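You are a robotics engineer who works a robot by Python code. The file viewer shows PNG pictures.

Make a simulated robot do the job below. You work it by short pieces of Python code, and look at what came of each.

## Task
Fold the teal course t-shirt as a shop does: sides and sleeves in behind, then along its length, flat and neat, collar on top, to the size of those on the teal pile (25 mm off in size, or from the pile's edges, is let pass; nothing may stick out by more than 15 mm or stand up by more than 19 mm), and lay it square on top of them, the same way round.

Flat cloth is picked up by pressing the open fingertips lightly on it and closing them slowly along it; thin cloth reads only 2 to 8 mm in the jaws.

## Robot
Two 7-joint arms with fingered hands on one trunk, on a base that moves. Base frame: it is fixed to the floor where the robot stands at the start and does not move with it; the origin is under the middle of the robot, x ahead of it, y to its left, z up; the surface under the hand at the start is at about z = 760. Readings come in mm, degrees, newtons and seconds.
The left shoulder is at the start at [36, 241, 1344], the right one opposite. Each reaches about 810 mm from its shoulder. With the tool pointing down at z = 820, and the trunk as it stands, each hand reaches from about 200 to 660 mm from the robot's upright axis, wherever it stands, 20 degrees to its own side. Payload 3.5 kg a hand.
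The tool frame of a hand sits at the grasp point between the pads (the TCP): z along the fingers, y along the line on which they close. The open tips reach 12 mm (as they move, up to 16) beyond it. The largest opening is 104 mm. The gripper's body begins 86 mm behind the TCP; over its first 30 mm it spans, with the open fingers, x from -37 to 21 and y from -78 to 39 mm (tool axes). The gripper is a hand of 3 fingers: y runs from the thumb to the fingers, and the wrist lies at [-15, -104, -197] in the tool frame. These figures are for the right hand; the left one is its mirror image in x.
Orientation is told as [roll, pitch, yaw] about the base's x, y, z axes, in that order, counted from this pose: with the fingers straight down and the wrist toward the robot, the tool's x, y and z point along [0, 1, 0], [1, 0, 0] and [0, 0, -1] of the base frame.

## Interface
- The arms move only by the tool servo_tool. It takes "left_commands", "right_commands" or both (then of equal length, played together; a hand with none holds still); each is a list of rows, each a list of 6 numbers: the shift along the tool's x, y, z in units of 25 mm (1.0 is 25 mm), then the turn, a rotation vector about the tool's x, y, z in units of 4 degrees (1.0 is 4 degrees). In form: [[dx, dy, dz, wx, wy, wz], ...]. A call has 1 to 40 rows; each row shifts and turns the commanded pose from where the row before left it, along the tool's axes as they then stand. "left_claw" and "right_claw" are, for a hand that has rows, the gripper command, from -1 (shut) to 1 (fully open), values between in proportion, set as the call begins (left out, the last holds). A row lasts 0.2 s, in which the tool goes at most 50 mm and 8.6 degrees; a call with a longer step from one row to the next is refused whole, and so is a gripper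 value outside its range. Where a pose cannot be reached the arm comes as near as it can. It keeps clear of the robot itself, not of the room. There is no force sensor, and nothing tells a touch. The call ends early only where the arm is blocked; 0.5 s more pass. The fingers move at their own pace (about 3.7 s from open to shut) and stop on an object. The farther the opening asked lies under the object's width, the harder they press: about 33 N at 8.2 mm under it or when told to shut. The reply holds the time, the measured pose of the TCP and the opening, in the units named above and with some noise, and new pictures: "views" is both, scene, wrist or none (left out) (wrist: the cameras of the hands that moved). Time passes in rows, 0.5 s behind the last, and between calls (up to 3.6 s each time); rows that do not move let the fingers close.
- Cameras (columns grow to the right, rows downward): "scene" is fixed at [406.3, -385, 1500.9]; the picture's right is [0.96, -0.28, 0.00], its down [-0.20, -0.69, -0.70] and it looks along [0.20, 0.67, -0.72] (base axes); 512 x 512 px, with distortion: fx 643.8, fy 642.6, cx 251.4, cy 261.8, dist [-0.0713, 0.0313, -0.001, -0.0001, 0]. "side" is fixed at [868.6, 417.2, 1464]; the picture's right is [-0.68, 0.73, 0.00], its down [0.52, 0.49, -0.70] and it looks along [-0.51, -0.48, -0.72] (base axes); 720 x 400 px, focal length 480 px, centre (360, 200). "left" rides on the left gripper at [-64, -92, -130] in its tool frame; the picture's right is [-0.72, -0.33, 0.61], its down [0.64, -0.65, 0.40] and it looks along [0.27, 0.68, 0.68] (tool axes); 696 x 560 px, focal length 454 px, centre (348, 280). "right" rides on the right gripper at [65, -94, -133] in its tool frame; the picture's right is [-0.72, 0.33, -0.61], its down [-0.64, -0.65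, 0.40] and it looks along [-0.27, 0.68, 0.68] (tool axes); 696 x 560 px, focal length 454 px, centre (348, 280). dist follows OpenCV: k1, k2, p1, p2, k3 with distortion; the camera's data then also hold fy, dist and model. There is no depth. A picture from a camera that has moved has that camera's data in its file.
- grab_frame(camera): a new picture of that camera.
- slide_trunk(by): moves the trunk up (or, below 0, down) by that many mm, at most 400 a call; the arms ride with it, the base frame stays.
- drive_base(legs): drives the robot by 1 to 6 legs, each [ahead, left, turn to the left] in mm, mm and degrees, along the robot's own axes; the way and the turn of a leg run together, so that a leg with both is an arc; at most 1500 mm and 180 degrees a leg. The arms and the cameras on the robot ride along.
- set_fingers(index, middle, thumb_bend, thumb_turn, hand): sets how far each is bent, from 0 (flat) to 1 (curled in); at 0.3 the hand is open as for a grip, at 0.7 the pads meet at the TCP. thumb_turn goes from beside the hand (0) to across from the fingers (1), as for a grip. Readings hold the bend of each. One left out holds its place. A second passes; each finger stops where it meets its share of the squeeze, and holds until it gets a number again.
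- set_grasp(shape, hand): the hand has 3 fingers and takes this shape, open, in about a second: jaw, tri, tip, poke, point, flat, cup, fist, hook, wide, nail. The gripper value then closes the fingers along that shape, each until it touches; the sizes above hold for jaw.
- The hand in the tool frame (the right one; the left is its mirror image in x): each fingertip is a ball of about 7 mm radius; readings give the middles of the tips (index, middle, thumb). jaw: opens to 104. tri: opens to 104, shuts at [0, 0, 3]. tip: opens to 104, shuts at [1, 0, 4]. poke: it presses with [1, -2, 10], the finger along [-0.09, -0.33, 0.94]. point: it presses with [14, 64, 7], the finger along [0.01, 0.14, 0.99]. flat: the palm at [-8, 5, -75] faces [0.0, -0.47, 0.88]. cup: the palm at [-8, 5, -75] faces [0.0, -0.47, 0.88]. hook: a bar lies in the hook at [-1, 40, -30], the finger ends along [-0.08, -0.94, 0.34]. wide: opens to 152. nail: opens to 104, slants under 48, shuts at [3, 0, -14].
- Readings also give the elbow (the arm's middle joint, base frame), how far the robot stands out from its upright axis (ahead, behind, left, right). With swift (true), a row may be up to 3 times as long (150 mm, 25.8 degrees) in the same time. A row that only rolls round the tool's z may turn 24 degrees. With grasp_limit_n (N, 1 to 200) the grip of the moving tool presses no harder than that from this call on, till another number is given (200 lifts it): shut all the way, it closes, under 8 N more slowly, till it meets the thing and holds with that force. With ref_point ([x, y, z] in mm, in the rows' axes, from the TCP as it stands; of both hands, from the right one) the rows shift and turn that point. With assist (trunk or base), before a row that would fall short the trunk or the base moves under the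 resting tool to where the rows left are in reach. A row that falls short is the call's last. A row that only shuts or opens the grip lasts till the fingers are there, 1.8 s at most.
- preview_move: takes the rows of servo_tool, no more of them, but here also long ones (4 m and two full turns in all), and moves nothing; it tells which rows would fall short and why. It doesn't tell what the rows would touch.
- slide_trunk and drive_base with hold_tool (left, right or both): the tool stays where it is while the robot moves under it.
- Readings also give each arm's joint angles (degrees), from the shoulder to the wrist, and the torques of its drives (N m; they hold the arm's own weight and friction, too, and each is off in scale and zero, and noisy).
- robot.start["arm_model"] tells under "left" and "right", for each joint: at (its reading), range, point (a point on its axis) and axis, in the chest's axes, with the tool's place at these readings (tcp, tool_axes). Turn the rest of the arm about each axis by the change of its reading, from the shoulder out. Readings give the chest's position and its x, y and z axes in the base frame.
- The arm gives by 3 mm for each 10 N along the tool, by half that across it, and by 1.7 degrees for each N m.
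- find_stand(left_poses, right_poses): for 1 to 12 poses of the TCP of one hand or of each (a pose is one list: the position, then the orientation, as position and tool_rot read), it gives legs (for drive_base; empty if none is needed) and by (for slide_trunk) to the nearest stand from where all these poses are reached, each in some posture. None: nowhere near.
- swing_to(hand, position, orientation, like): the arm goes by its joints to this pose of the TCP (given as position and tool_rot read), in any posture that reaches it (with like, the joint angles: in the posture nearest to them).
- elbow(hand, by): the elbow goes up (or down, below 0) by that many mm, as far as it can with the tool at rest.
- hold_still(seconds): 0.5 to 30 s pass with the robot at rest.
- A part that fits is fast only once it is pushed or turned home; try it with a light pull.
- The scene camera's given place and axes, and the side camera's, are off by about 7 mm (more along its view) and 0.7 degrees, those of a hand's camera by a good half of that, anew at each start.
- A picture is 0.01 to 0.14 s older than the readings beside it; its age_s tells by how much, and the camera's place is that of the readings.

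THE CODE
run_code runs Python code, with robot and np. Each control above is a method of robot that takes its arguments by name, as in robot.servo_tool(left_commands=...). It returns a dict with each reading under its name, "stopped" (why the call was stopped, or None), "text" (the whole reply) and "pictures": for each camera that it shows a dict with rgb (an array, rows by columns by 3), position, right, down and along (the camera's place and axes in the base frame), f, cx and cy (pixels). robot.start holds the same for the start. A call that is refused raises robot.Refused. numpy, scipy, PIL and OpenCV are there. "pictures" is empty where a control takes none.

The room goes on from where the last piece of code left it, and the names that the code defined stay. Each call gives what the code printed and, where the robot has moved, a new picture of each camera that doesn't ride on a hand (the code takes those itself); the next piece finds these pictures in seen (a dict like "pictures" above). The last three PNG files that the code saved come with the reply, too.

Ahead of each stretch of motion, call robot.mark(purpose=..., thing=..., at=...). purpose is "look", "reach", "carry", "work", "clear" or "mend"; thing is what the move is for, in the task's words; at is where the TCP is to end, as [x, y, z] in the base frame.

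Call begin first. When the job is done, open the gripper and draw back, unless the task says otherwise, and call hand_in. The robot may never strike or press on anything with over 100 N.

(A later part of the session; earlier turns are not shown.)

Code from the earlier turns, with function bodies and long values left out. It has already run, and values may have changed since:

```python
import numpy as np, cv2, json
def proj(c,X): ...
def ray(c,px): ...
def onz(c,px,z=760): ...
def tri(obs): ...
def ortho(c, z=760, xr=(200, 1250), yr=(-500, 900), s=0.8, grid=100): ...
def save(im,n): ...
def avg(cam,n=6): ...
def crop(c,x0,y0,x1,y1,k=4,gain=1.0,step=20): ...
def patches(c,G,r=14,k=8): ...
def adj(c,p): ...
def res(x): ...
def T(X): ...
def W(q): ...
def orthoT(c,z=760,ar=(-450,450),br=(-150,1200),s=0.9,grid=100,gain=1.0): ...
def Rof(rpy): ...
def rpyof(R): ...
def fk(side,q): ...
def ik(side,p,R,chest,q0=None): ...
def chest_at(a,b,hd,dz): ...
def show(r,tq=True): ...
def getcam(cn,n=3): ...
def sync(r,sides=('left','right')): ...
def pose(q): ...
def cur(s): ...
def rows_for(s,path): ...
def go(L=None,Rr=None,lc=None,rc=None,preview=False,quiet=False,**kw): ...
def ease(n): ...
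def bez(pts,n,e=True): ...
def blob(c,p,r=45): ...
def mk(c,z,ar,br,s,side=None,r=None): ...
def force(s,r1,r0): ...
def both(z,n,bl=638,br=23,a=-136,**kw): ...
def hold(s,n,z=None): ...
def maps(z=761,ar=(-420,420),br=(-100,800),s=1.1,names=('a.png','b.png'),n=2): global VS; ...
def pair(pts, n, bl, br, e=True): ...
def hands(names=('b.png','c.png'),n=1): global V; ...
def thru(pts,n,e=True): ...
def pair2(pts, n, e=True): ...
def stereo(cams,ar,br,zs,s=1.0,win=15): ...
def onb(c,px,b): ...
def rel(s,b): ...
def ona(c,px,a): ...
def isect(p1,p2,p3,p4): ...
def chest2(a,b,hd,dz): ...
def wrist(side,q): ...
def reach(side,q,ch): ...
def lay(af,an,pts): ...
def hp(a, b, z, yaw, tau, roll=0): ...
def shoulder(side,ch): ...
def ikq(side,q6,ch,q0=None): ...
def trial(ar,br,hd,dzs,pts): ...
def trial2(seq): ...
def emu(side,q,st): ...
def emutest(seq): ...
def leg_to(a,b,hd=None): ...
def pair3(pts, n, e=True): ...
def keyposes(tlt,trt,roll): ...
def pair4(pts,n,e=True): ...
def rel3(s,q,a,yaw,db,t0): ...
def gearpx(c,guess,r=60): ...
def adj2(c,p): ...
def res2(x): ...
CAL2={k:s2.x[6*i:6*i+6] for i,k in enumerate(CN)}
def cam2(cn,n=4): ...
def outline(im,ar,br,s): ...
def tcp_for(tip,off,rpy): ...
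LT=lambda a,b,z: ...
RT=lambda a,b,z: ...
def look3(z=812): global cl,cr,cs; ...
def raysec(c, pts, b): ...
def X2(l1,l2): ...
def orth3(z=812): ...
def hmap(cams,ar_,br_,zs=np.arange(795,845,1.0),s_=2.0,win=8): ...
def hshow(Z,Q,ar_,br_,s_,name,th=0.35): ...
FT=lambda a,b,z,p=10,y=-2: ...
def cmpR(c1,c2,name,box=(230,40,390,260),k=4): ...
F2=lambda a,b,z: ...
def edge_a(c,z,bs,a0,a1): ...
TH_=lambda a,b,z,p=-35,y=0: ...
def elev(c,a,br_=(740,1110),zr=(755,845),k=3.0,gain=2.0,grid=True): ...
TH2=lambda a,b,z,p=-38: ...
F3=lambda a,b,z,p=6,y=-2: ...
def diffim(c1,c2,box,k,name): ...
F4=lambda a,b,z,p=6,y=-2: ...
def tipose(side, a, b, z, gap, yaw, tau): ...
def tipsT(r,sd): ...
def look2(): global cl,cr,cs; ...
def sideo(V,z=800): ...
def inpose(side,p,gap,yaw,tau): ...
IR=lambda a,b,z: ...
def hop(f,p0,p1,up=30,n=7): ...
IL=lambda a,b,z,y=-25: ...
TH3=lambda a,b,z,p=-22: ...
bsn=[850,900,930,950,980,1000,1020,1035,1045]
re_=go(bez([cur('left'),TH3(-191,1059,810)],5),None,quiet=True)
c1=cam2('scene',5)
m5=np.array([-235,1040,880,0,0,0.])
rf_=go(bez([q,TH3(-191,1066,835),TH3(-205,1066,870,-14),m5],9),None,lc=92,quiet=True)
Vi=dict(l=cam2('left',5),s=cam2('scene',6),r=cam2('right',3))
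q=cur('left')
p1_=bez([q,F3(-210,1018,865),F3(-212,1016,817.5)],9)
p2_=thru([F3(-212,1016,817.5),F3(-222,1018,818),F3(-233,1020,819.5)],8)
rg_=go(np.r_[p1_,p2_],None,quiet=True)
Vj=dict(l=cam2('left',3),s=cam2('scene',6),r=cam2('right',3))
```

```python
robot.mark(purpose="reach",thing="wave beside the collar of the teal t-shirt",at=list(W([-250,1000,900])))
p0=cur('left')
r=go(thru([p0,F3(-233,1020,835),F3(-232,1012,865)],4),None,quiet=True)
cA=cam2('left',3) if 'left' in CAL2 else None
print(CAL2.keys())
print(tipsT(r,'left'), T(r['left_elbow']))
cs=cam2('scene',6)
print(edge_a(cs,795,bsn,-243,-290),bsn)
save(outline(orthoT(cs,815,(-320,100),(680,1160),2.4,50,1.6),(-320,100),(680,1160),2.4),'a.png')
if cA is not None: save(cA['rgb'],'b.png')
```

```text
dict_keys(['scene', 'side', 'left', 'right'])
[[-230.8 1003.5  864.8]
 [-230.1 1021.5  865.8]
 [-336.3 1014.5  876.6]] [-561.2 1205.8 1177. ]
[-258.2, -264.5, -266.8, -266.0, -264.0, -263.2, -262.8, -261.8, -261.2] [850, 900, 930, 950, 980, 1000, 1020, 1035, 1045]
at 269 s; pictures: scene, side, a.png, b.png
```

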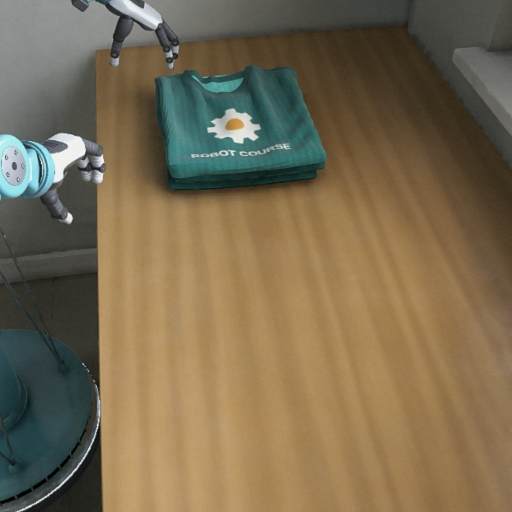

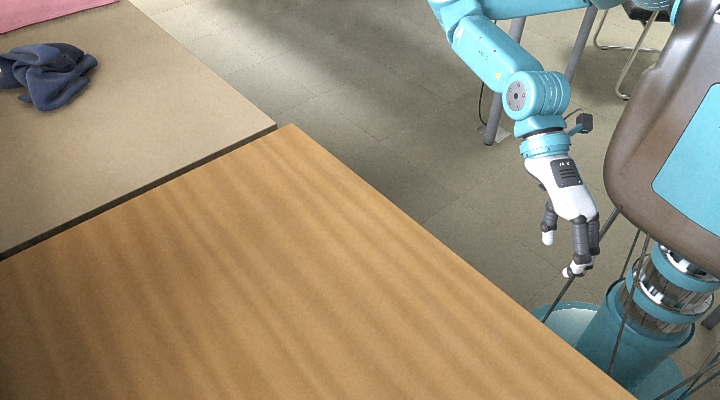

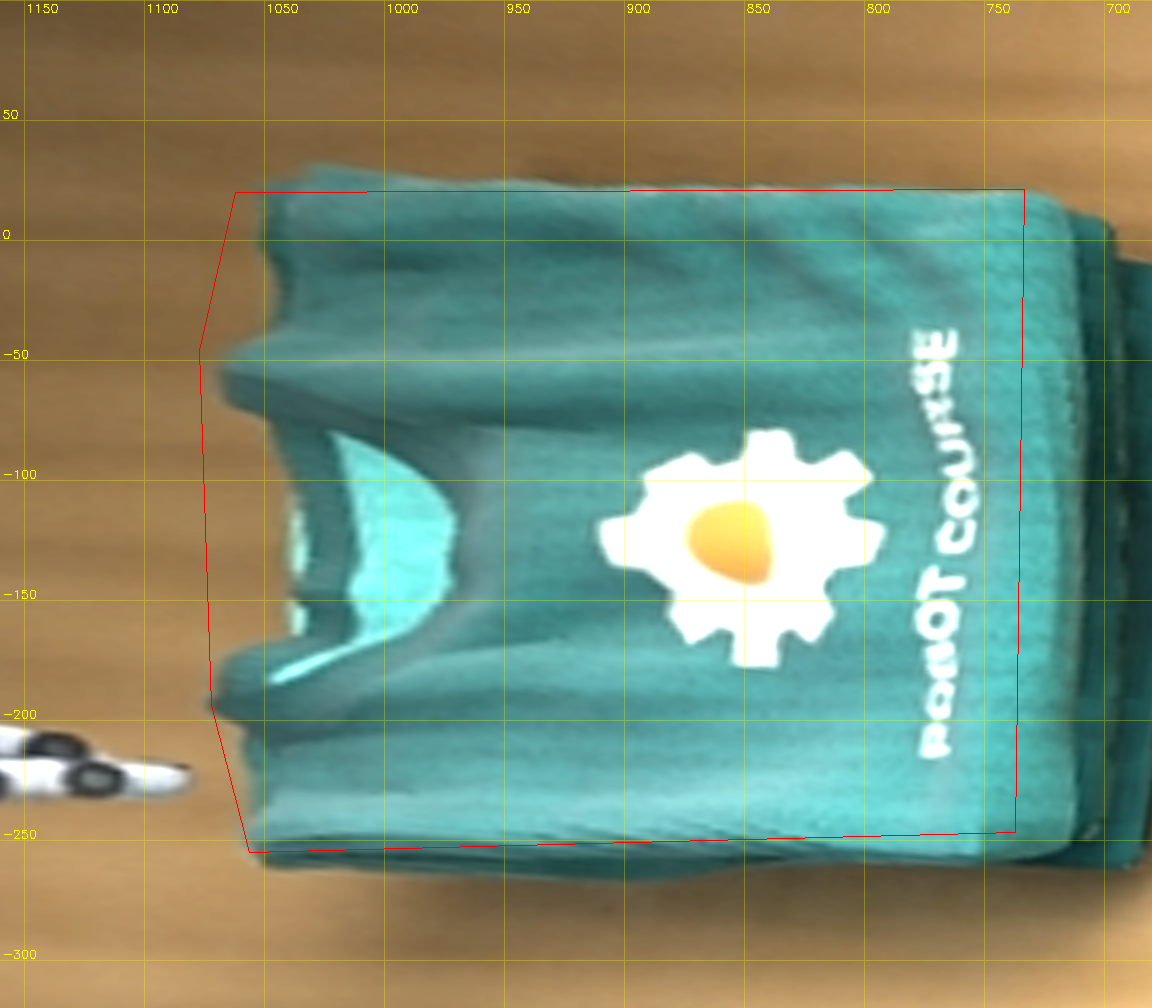

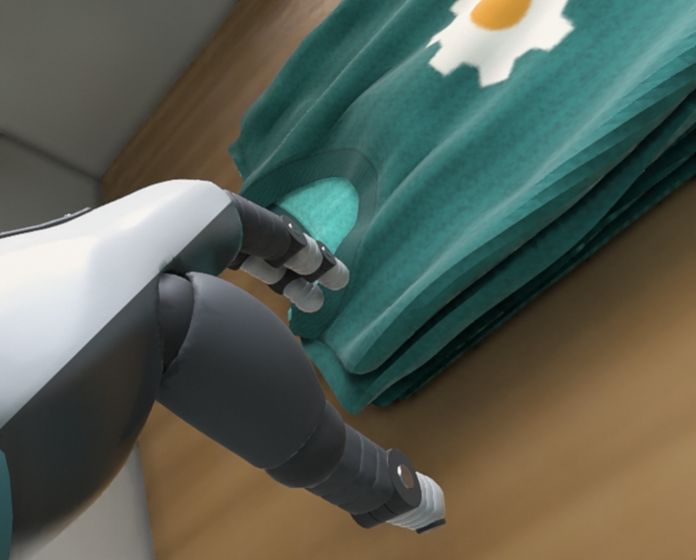

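```python
r=go(thru([cur('left'),F3(-215,1022,872),F3(-195,1035,872)],4),None,quiet=True)
cB=cam2('left',3)
print(tipsT(r,'left'), T(r['left_elbow']))
A3,B3=(-280,50),(720,1110)
Z,Q=hmap([cA,cB],A3,B3,np.arange(790,850,1.0),win=7)
hshow(Z,Q,A3,B3,2.0,'a.png',0.35)
save(crop(cB,150,0,696,460,2,1.3,50),'b.png')
```

```text
[[-193.9 1026.1  872.2]
 [-193.1 1044.1  873.2]
 [-299.3 1037.3  884.2]] [-548.6 1201.1 1177. ]
at 270 s; pictures: scene, side, a.png, b.png
```

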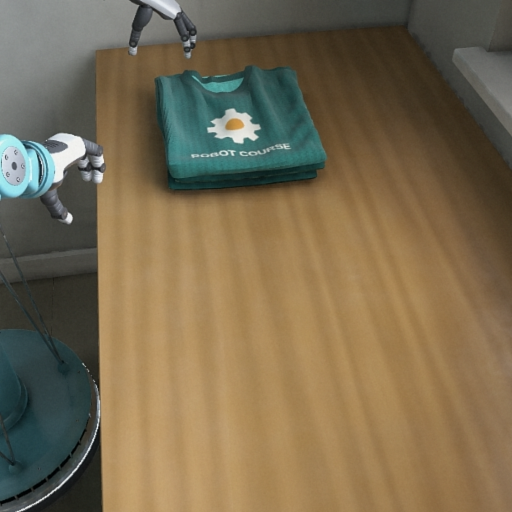

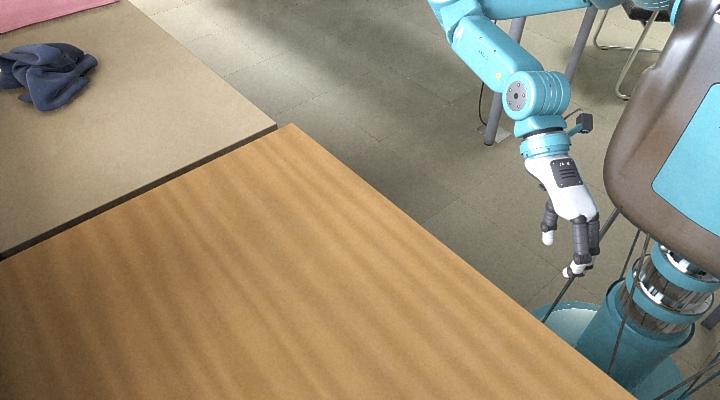

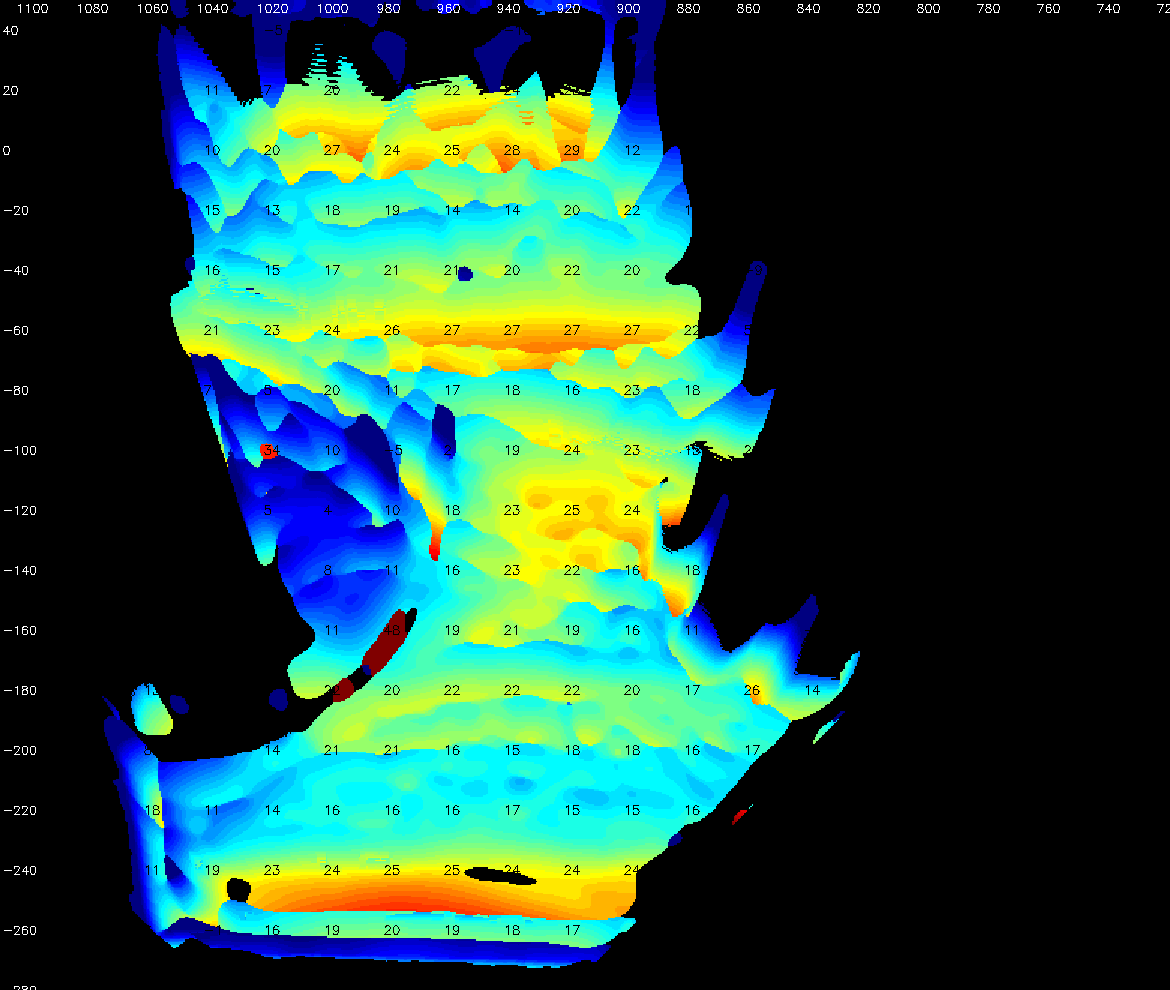

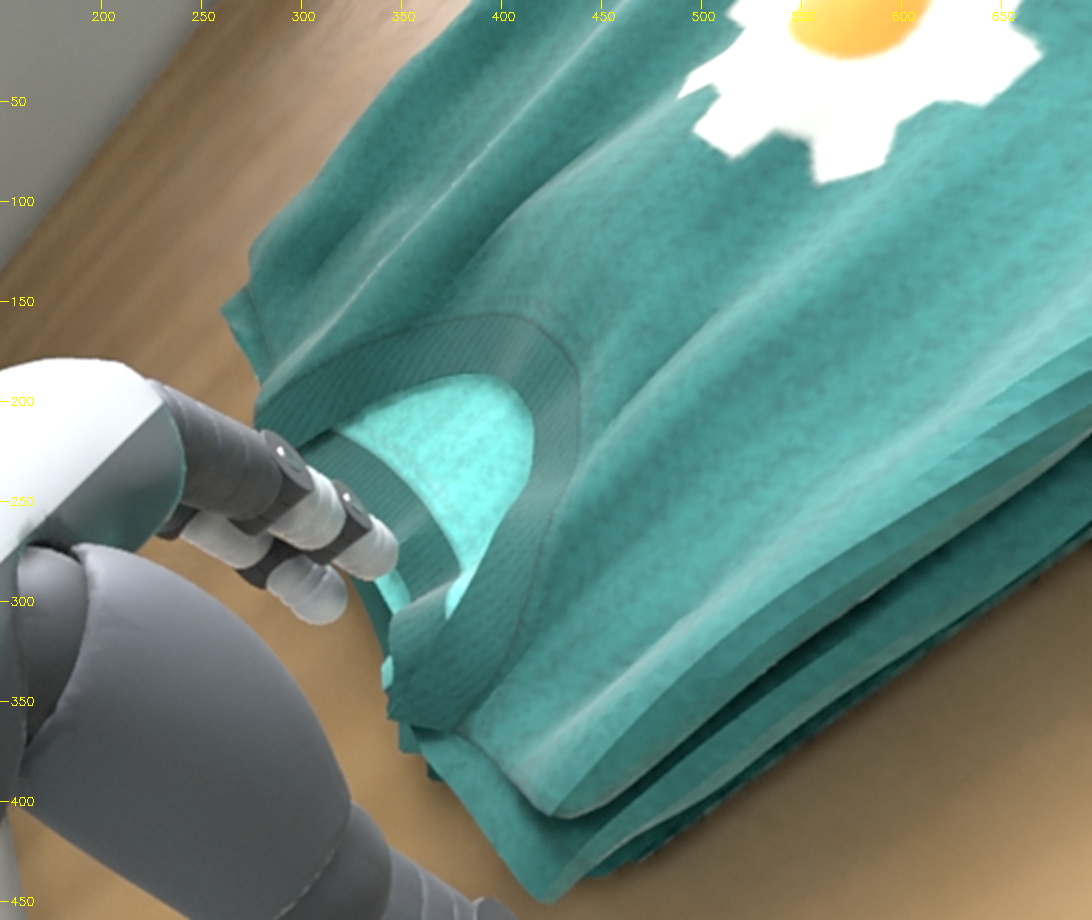

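```python
A4,B4=(-275,-170),(880,1080)
Z,Q=hmap([cA,cB],A4,B4,np.arange(795,850,0.5),s_=3.0,win=4)
for b in (910,930,950,970,990,1010,1030,1045):
    j=int((B4[1]-b)*3)
    row=[]
    for a in range(-270,-170,4):
        i=int((A4[1]-a)*3)
        z=Z[max(i-2,0):i+3,j-12:j+12];q=Q[max(i-2,0):i+3,j-12:j+12]
        row.append('%2d'%(np.median(z[q>0.4])-800) if (q>0.4).sum()>10 else ' .')
    print(b,' '.join(row))
print('    ',' '.join('%2d'%(abs(a)%100) for a in range(-270,-170,4)))
print(T(cA['position']),T(cB['position']),T(cs['position']))
save(crop(cB,330,150,696,460,3,1.5,50),'a.png')
save(crop(cA,280,100,696,440,3,1.5,50),'b.png')
save(crop(cs,140,55,340,200,6,1.8,20),'c.png')
```

```text
910 11  2 18 15 27 29 27 26 22 19 16 18 15 13 12 15 15 15 16 21 19 20 18 20 17
930  7  2 20 16 30 27 28 25 24 20 18 16 15 17 15 14 17 14 18 22 19 20 18 22 19
950  7  3 17 17 33 30 27 -5 24 21 19 17 17 16 14 14 17 15 19 22 19 22 20 22 19
970  8  4 17 18 14 32 30 28 23 19 18 15 17 14 15 15 17 15 23 19 22 21 23 19 17
990  8  3 18 19 17 31 29 27 22 19 16 20 17 14 16 13 16 13 20 22 23 21 22 19 16
1010  .  2 -1 17 32 29 28 27 22 18 16 12 15 14 14 15 13 16 15 17  .  . 24 21 18
1030 27 21  0 15 13 26 31 26 21 16 14 14 11  8 13 14 13 14 11 -5  .  .  .  .  .
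1045  .  .  0  9 22 16 11 16 16 13  9 16 12  7 13 11  8  .  .  .  . -1  .  .  .
     70 66 62 58 54 50 46 42 38 34 30 26 22 18 14 10  6  2 98 94 90 86 82 78 74
[-369.8  946.8 1022. ] [-332.5  969.8 1029.7] [-271.2 -156.2 1499.6]
at 270 s; pictures: a.png, b.png, c.png
```

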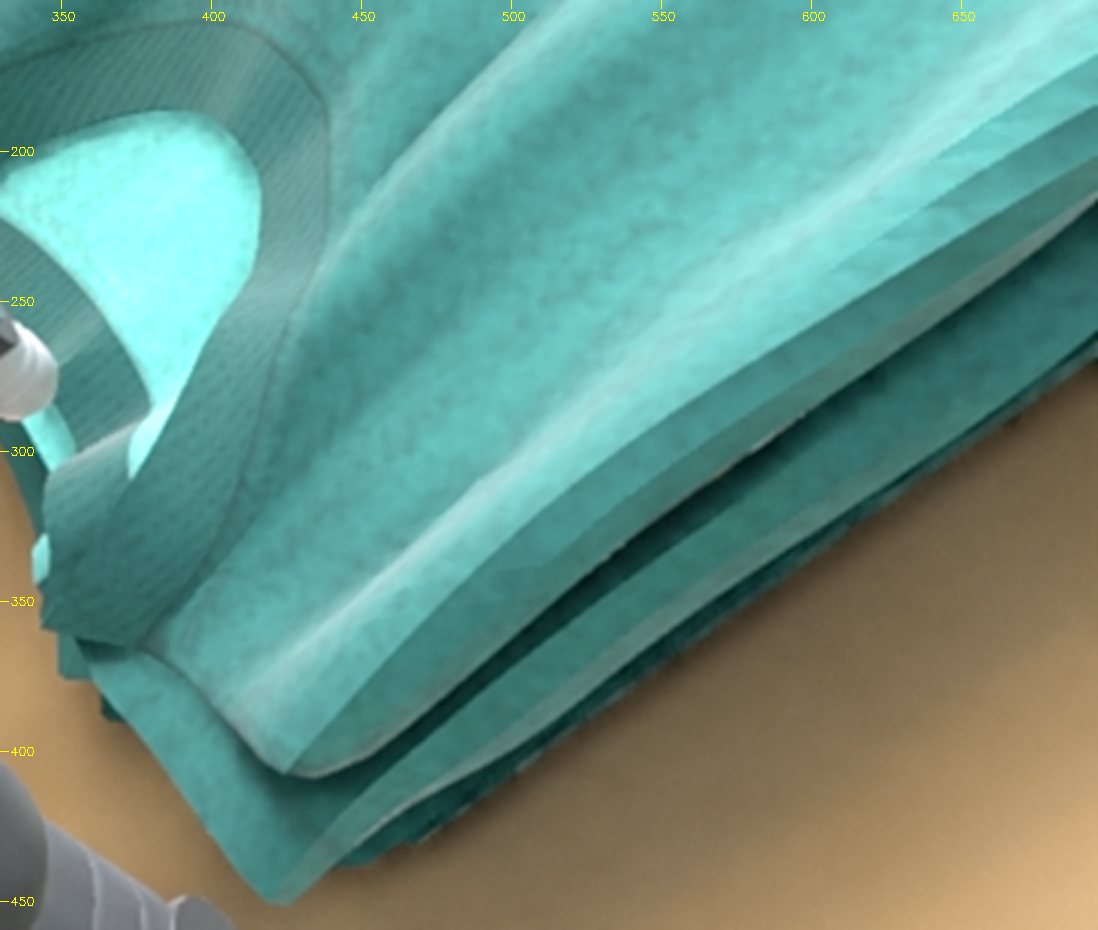

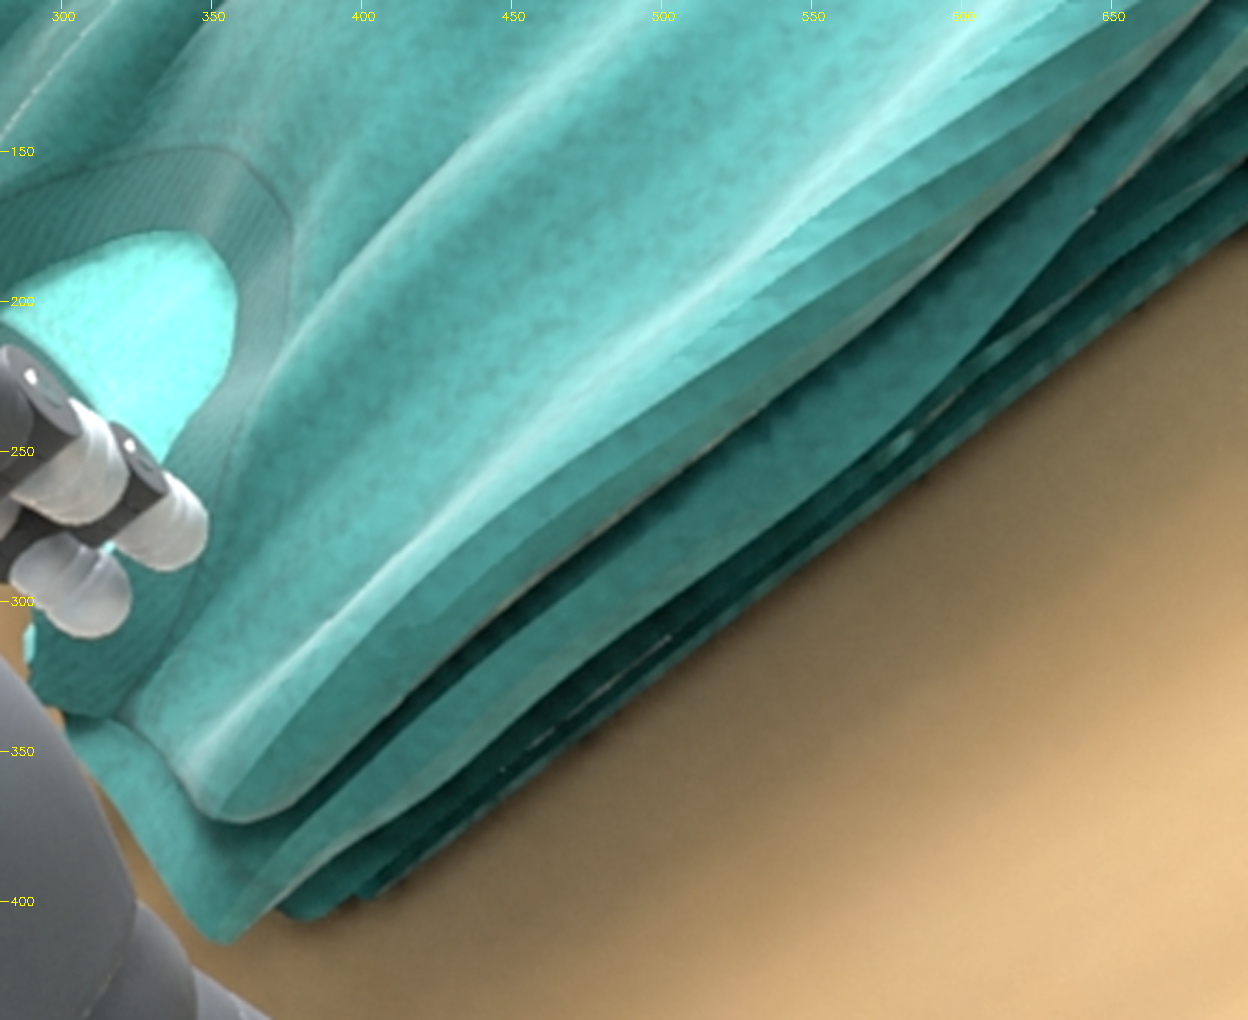

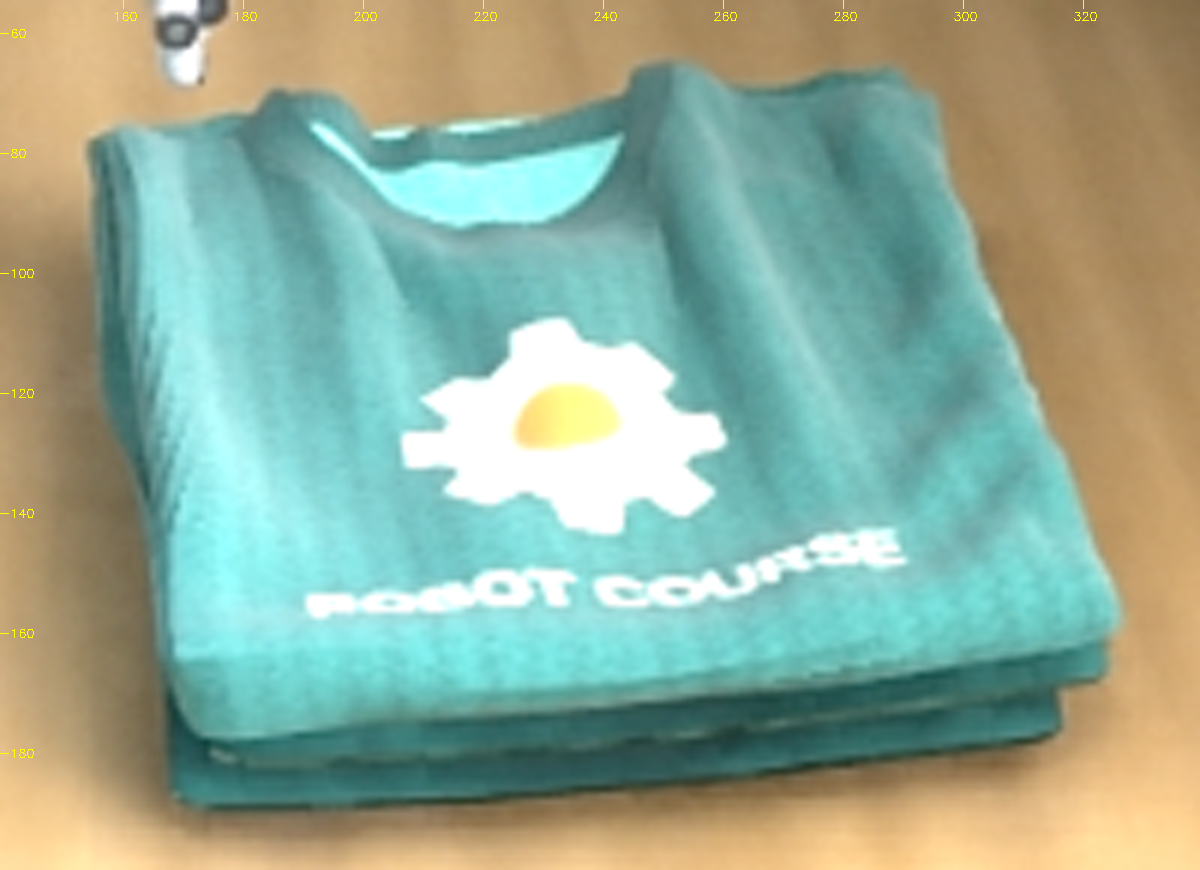

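```python
robot.mark(purpose="work",thing="near crease of the teal t-shirt",at=list(W(F3(-247,990,828)[:3])))
path=bez([cur('left'),F3(-235,1000,868),F3(-249,990,858),F3(-249,990,842)],5)
path=np.vstack([path,[F3(-248,990,835),F3(-247,990,830),F3(-246.5,990,827.5)]])
r=go(path,None,quiet=True)
print(tipsT(r,'left'), T(r['left_elbow']))
cs1=cam2('scene',6);print(edge_a(cs1,795,bsn,-243,-290),bsn)
cC=cam2('left',3)
save(crop(cC,250,50,696,440,2,1.5,50),'a.png')
save(crop(cs1,140,55,340,200,6,1.8,20),'c.png')
```

```text
[[-245.2  980.6  827.8]
 [-244.5  998.6  828.8]
 [-350.6  991.6  839.8]] [-548.3 1198.2 1160. ]
[-258.5, -264.5, -267.0, -266.5, -264.5, -264.0, -263.8, -264.2, -263.5] [850, 900, 930, 950, 980, 1000, 1020, 1035, 1045]
at 272 s; pictures: scene, side, a.png, c.png
```

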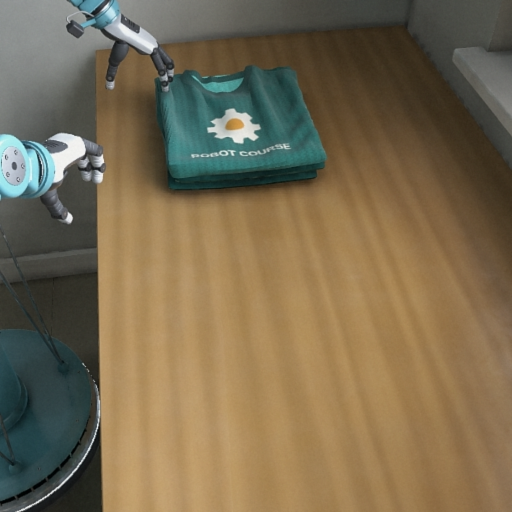

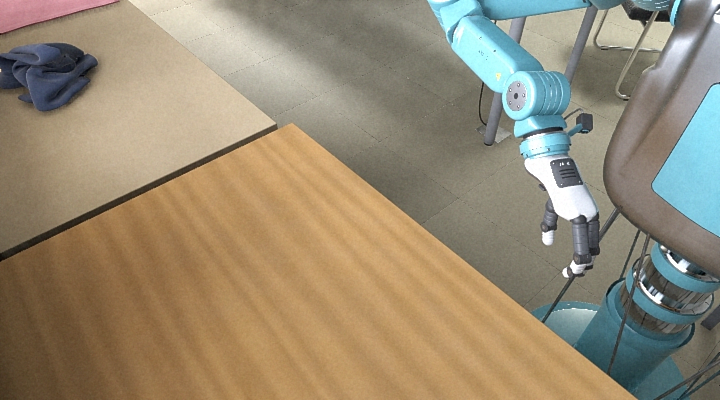

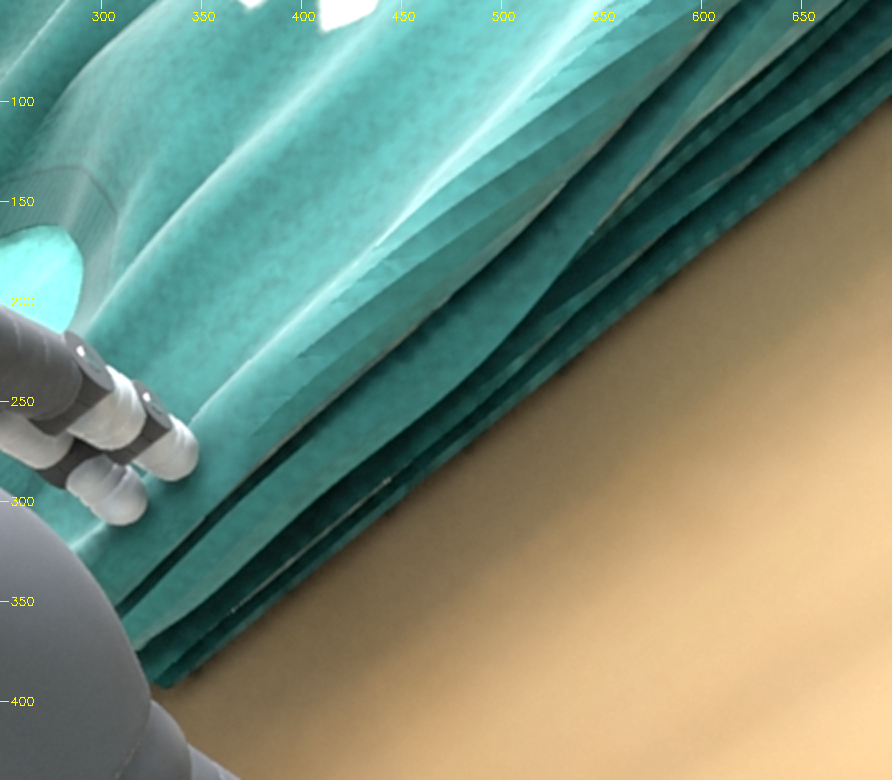

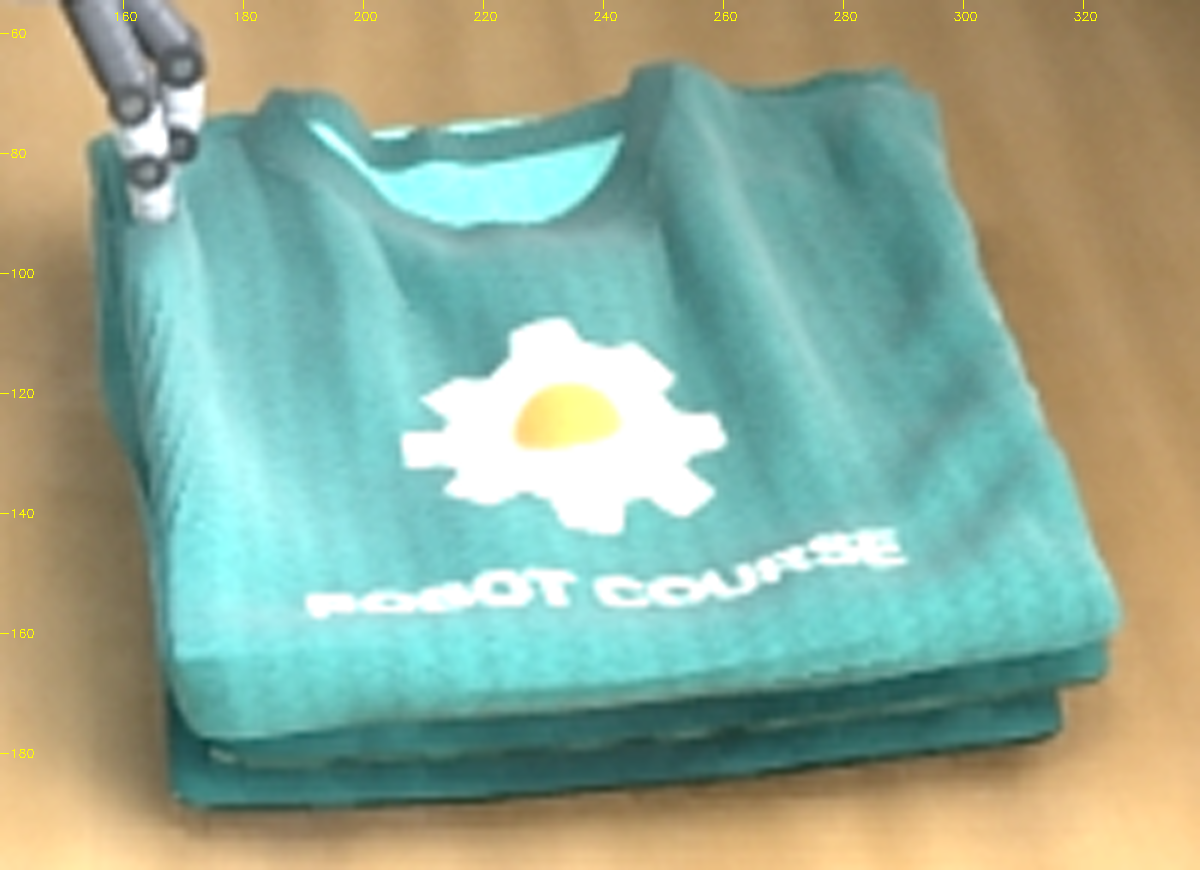

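```python
r=go(np.vstack([[F3(-246,990,824.5)],[F3(-246,990,824.5)],bez([F3(-246,990,824.5),F3(-247,990,850),F3(-248,965,856)],3)]),None,quiet=True)
cD=cam2('left',3)
r=go(bez([cur('left'),F3(-249,935,858),F3(-249,930,842)],3),None,quiet=True)
cE=cam2('left',3)
cs1=cam2('scene',6);print(edge_a(cs1,795,bsn,-243,-290),bsn)
A4,B4=(-275,-170),(720,1080)
def prof(cams,bs_,A4=A4,B4=B4,win=4):
    Z,Q=hmap(cams,A4,B4,np.arange(795,850,0.5),s_=3.0,win=win)
    for b in bs_:
        j=int((B4[1]-b)*3);row=[]
        for a in range(A4[0]+5,A4[1],4):
            i=int((A4[1]-a)*3)
            z=Z[max(i-2,0):i+3,j-12:j+12];q=Q[max(i-2,0):i+3,j-12:j+12]
            row.append('%2d'%(np.median(z[q>0.4])-800) if (q>0.4).sum()>10 else ' .')
        print('%4d'%b,' '.join(row))
    print('    ',' '.join('%2d'%(abs(a)%100) for a in range(A4[0]+5,A4[1],4)))
prof([cD,cE],range(750,1040,20))
save(crop(cD,250,0,696,440,2,1.5,50),'a.png')
save(crop(cs1,140,55,340,200,6,1.8,20),'c.png')
```

```text
[-258.2, -264.0, -266.5, -265.8, -264.8, -284.8, -265.8, -265.0, -265.5] [850, 900, 930, 950, 980, 1000, 1020, 1035, 1045]
 750  .  .  .  .  .  .  .  .  .  0 -5  .  2 -2  .  .  .  .  .  .  .  .  .  .  .
 770  .  .  .  . 19  8 -1  9  5  0 -4 -5  6  2 -1 -5  .  .  .  .  .  .  .  .  .
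 790 18 11  4 34 29 25 21 18 14 10  5  2  0 17 15 13 14 13 13 14 13 12 10 13 11
 810 17 12 26 20 29 27 23 18 14 10  5  1 -3 17 16 15 12 14 12  9 11 15 15 14 19
 830 -5 32 27 21 31 26 21 17 12  7  2 -2 18 14 16 14 13 12 18 14 11  9 14 14 11
 850 -5 14 25 19 30 25 20 31 27  5 -1 21 18 14 11 17 14 16 14 18 15 14 11 13 15
 870 11 49 23 18 34 29 24 20 25 20 42 49 18 15 12 11 12 13 11 14 17 19 16 14 15
 890 11 26 21 15 10 27 31 27 23 17 -1 -5 15 13 13 14 14 14 21 20 17 26 22 19 16
 910  7 45 22 32 28 23 18 27 24  1 -5 17 15 13 10 16 15 16 38 23 25 27 24 20 17
 930  8 29 24 38 33 27 19 15  9  3 -2 -5  2 -2 -5  .  0  . 21 18 14 28 26 22 19
 950 10 30 24 18 13  7  2 19 14  7  2  7  3  0 -5  .  .  .  .  .  .  .  .  .  .
 970  7  2 -3 10  6  5  0 -5  . 19  4  1  5  0 -5  .  .  .  .  .  .  .  .  .  .
 990  .  .  .  .  .  .  .  .  .  .  .  .  .  .  .  .  .  .  .  .  .  .  .  .  .
1010  .  .  .  .  .  .  .  .  .  .  .  .  .  .  .  .  .  .  .  .  .  .  .  .  .
1030  .  .  .  .  .  .  .  .  .  .  .  .  .  .  .  .  .  .  .  .  .  .  .  .  .
     70 66 62 58 54 50 46 42 38 34 30 26 22 18 14 10  6  2 98 94 90 86 82 78 74
at 274 s; pictures: scene, side, a.png, c.png
```

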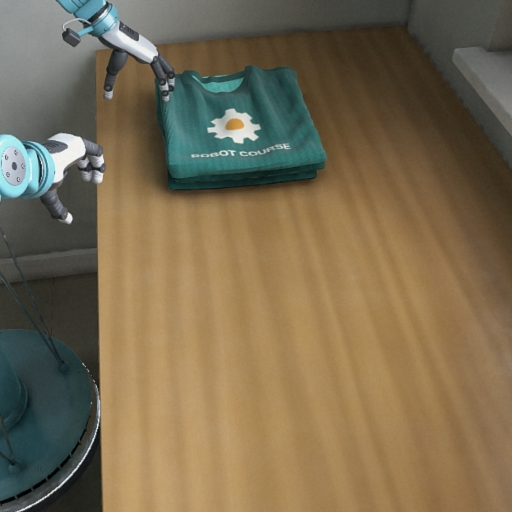

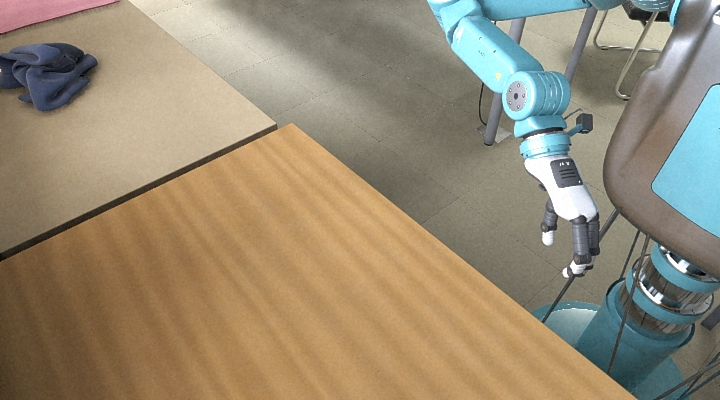

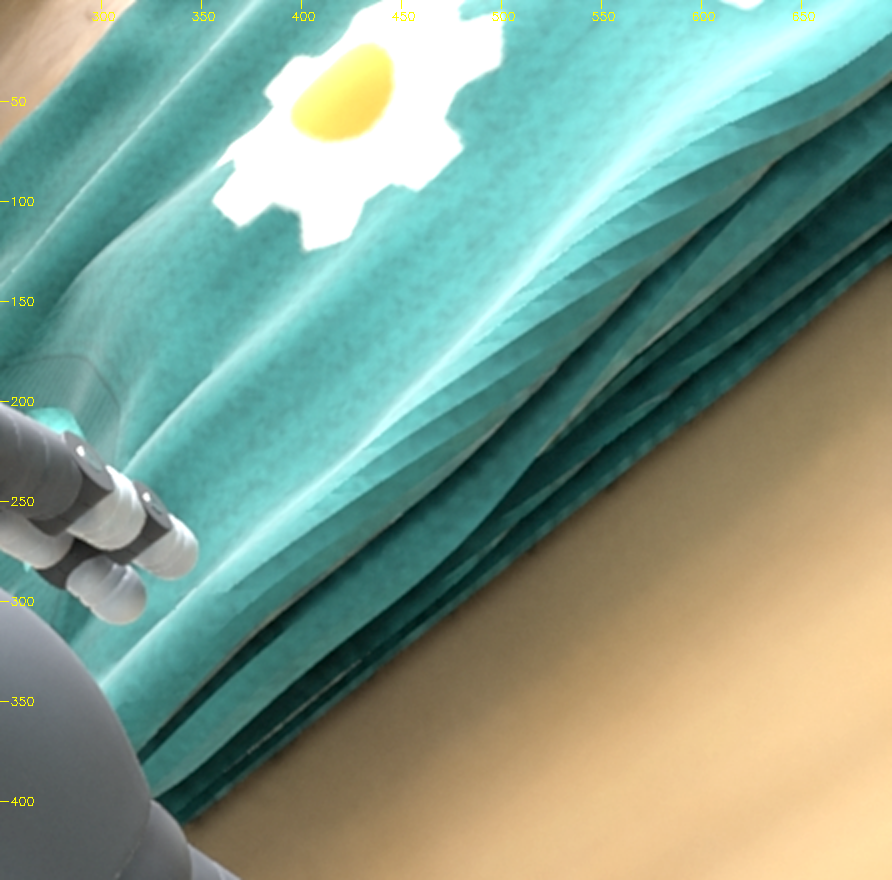

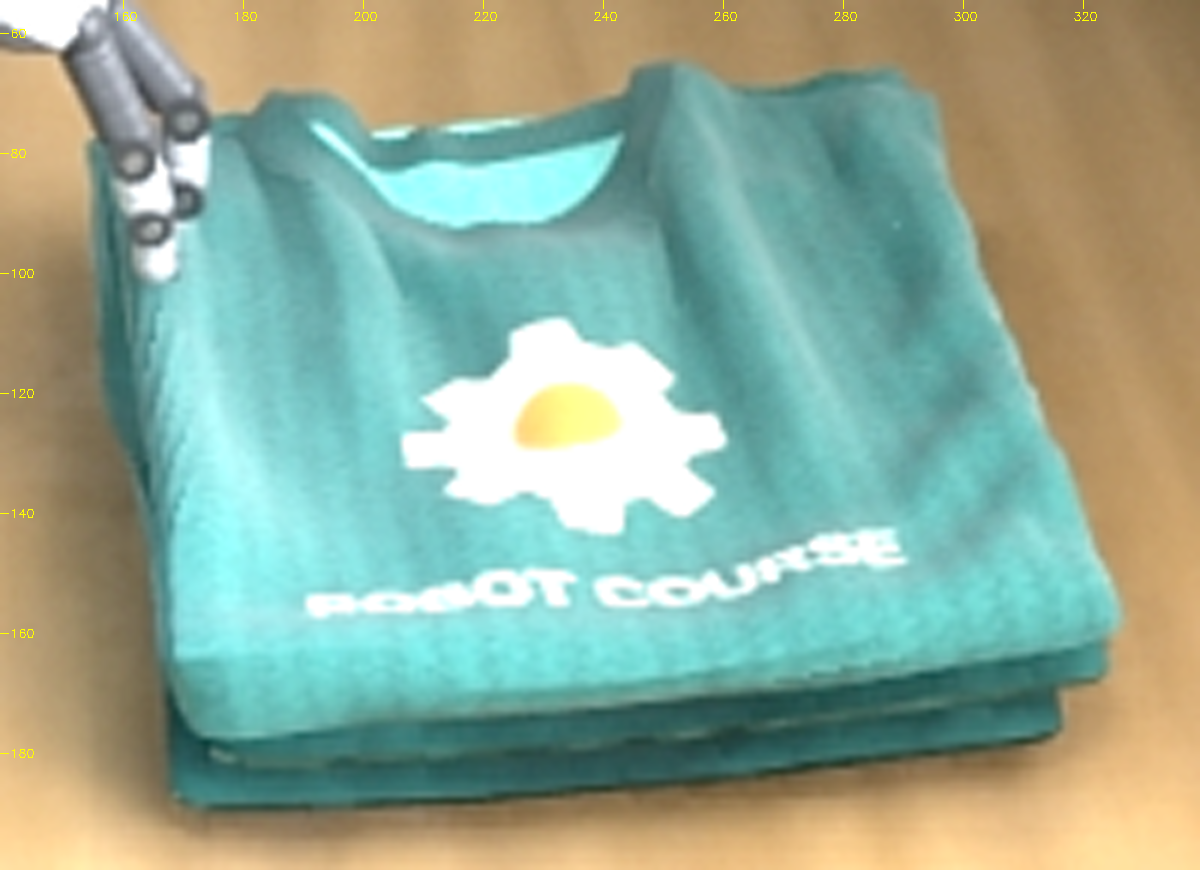

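```python
robot.mark(purpose="work",thing="near crease of the teal t-shirt",at=list(W(F3(-243,865,826)[:3])))
r=go(np.array([F3(-248,930,834),F3(-246,930,829),F3(-244.5,930,826),F3(-244.5,930,826)]),None,quiet=True)
cs1=cam2('scene',6);print(edge_a(cs1,795,[780,820]+bsn,-243,-280),bsn)
path=np.vstack([bez([cur('left'),F3(-245,930,856),F3(-246,868,858),F3(-246,865,837)],6),[F3(-244,865,830),F3(-243,865,826),F3(-243,865,826)]])
r=go(path,None,quiet=True)
print(tipsT(r,'left'), T(r['left_elbow']))
cs1=cam2('scene',6);print(edge_a(cs1,795,[780,820]+bsn,-243,-280),bsn)
cF=cam2('left',3)
save(crop(cF,200,0,696,440,2,1.5,50),'a.png')
save(crop(cs1,140,55,340,200,6,1.8,20),'c.png')
```

```text
[-259.2, -257.8, -257.5, -263.5, -266.8, -266.8, -268.2, -266.0, -267.0, -264.2, -263.0] [850, 900, 930, 950, 980, 1000, 1020, 1035, 1045]
[[-241.8  856.   825.9]
 [-241.   874.   826.9]
 [-347.2  867.2  837.9]] [-465.9 1136.9 1116. ]
[-259.2, -257.8, -257.8, -266.0, -268.8, -272.0, -268.0, -267.2, -266.0, -268.0, -278.8] [850, 900, 930, 950, 980, 1000, 1020, 1035, 1045]
at 277 s; pictures: scene, side, a.png, c.png
```

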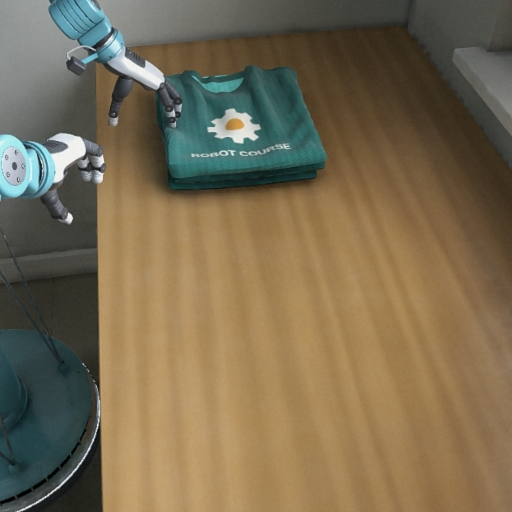

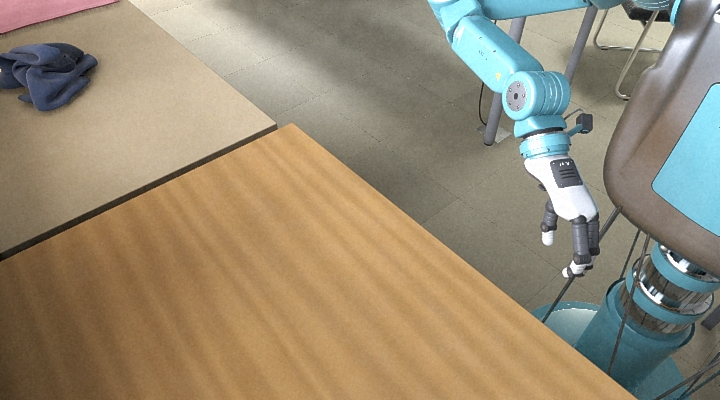

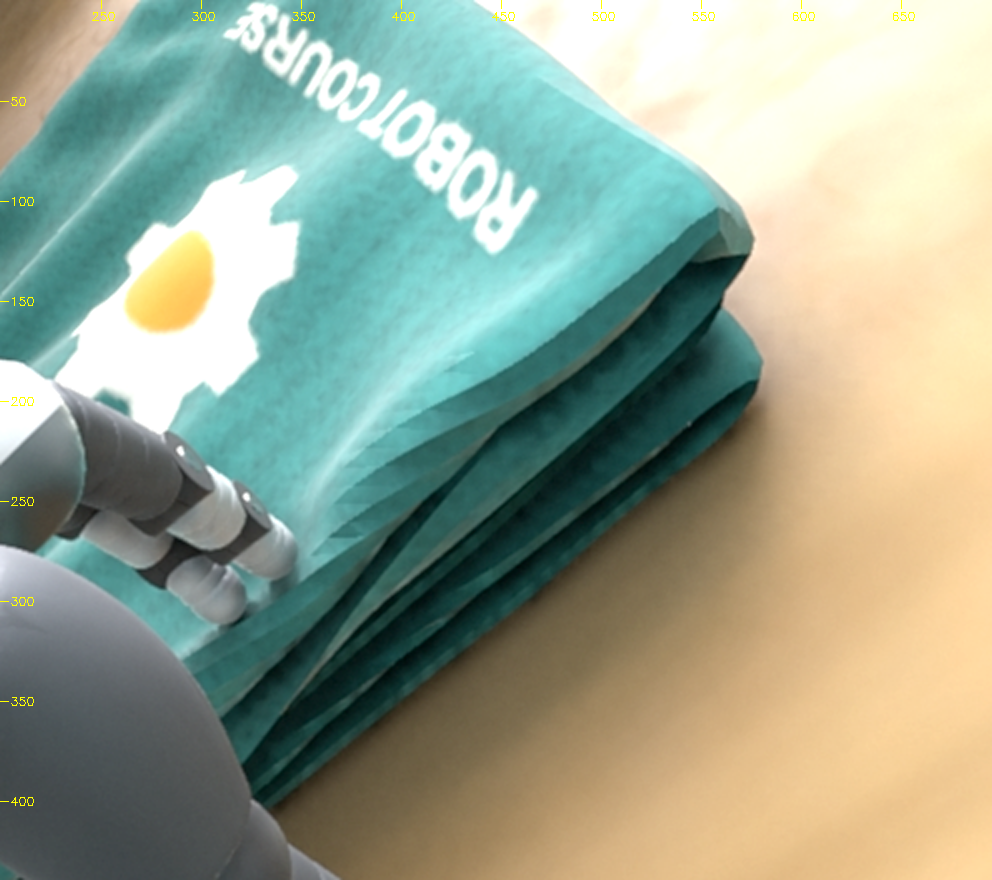

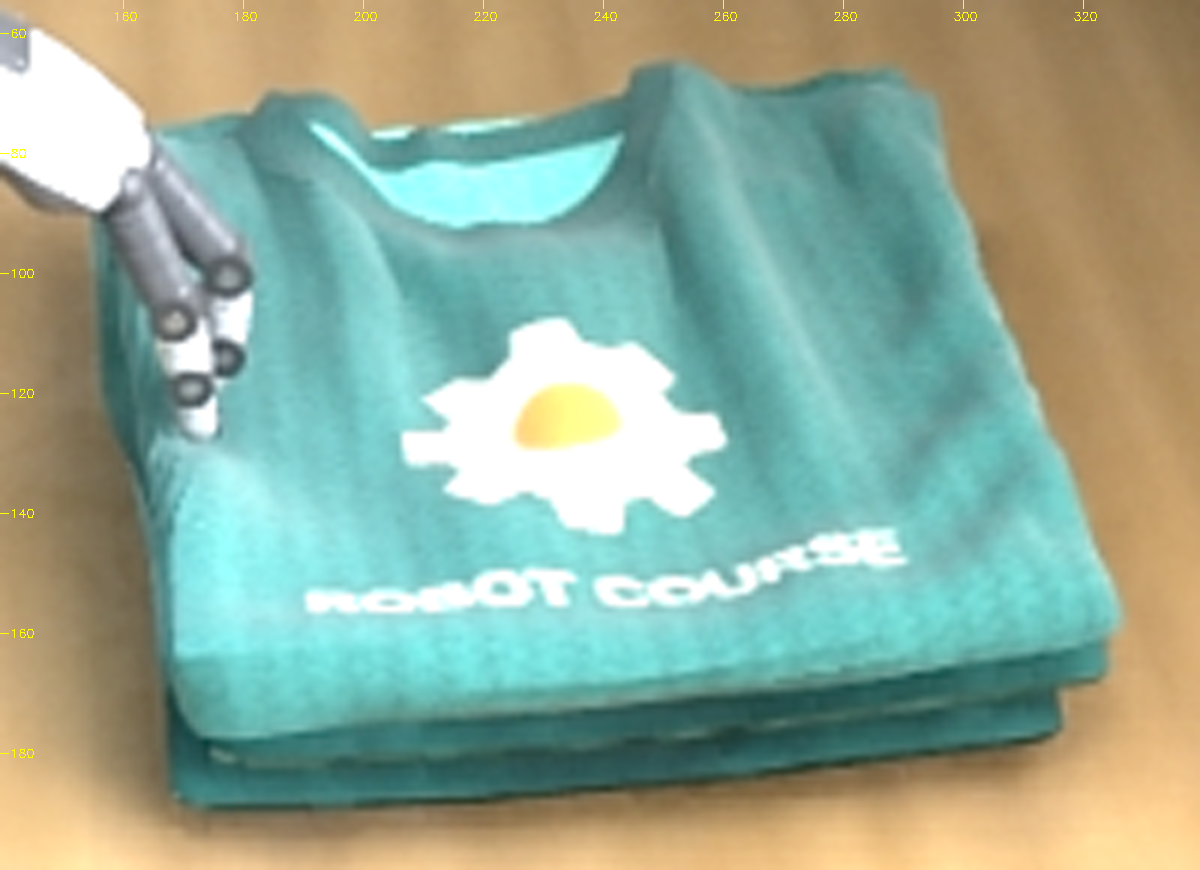

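```python
robot.mark(purpose="work",thing="near crease of the teal t-shirt",at=list(W(F3(-242,808,826)[:3])))
path=np.vstack([bez([cur('left'),F3(-243,865,856),F3(-244,810,858),F3(-244,808,837)],6),[F3(-243,808,830),F3(-242,808,826),F3(-242,808,826)]])
r=go(path,None,quiet=True)
print(tipsT(r,'left'), T(r['left_elbow']))
robot.mark(purpose="clear",thing="teal t-shirt on the pile",at=list(W(F3(-215,900,930)[:3])))
r=go(bez([cur('left'),F3(-242,808,870),F3(-250,860,905),F3(-255,900,915)],6),None,quiet=True)
cG=cam2('left',3)
cs1=cam2('scene',6);print(edge_a(cs1,795,[780,820]+bsn,-243,-280),bsn)
save(crop(cG,100,0,696,500,2,1.5,50),'a.png')
save(crop(cs1,140,55,340,200,6,1.8,20),'c.png')
```

```text
[[-241.2  798.9  826. ]
 [-240.5  816.9  827. ]
 [-346.6  810.1  838. ]] [-432.9 1093.4 1098. ]
[-259.2, -257.8, -258.0, -264.0, -266.2, -265.8, -264.2, -263.2, -263.2, -262.8, -262.0] [850, 900, 930, 950, 980, 1000, 1020, 1035, 1045]
at 281 s; pictures: scene, side, a.png, c.png
```

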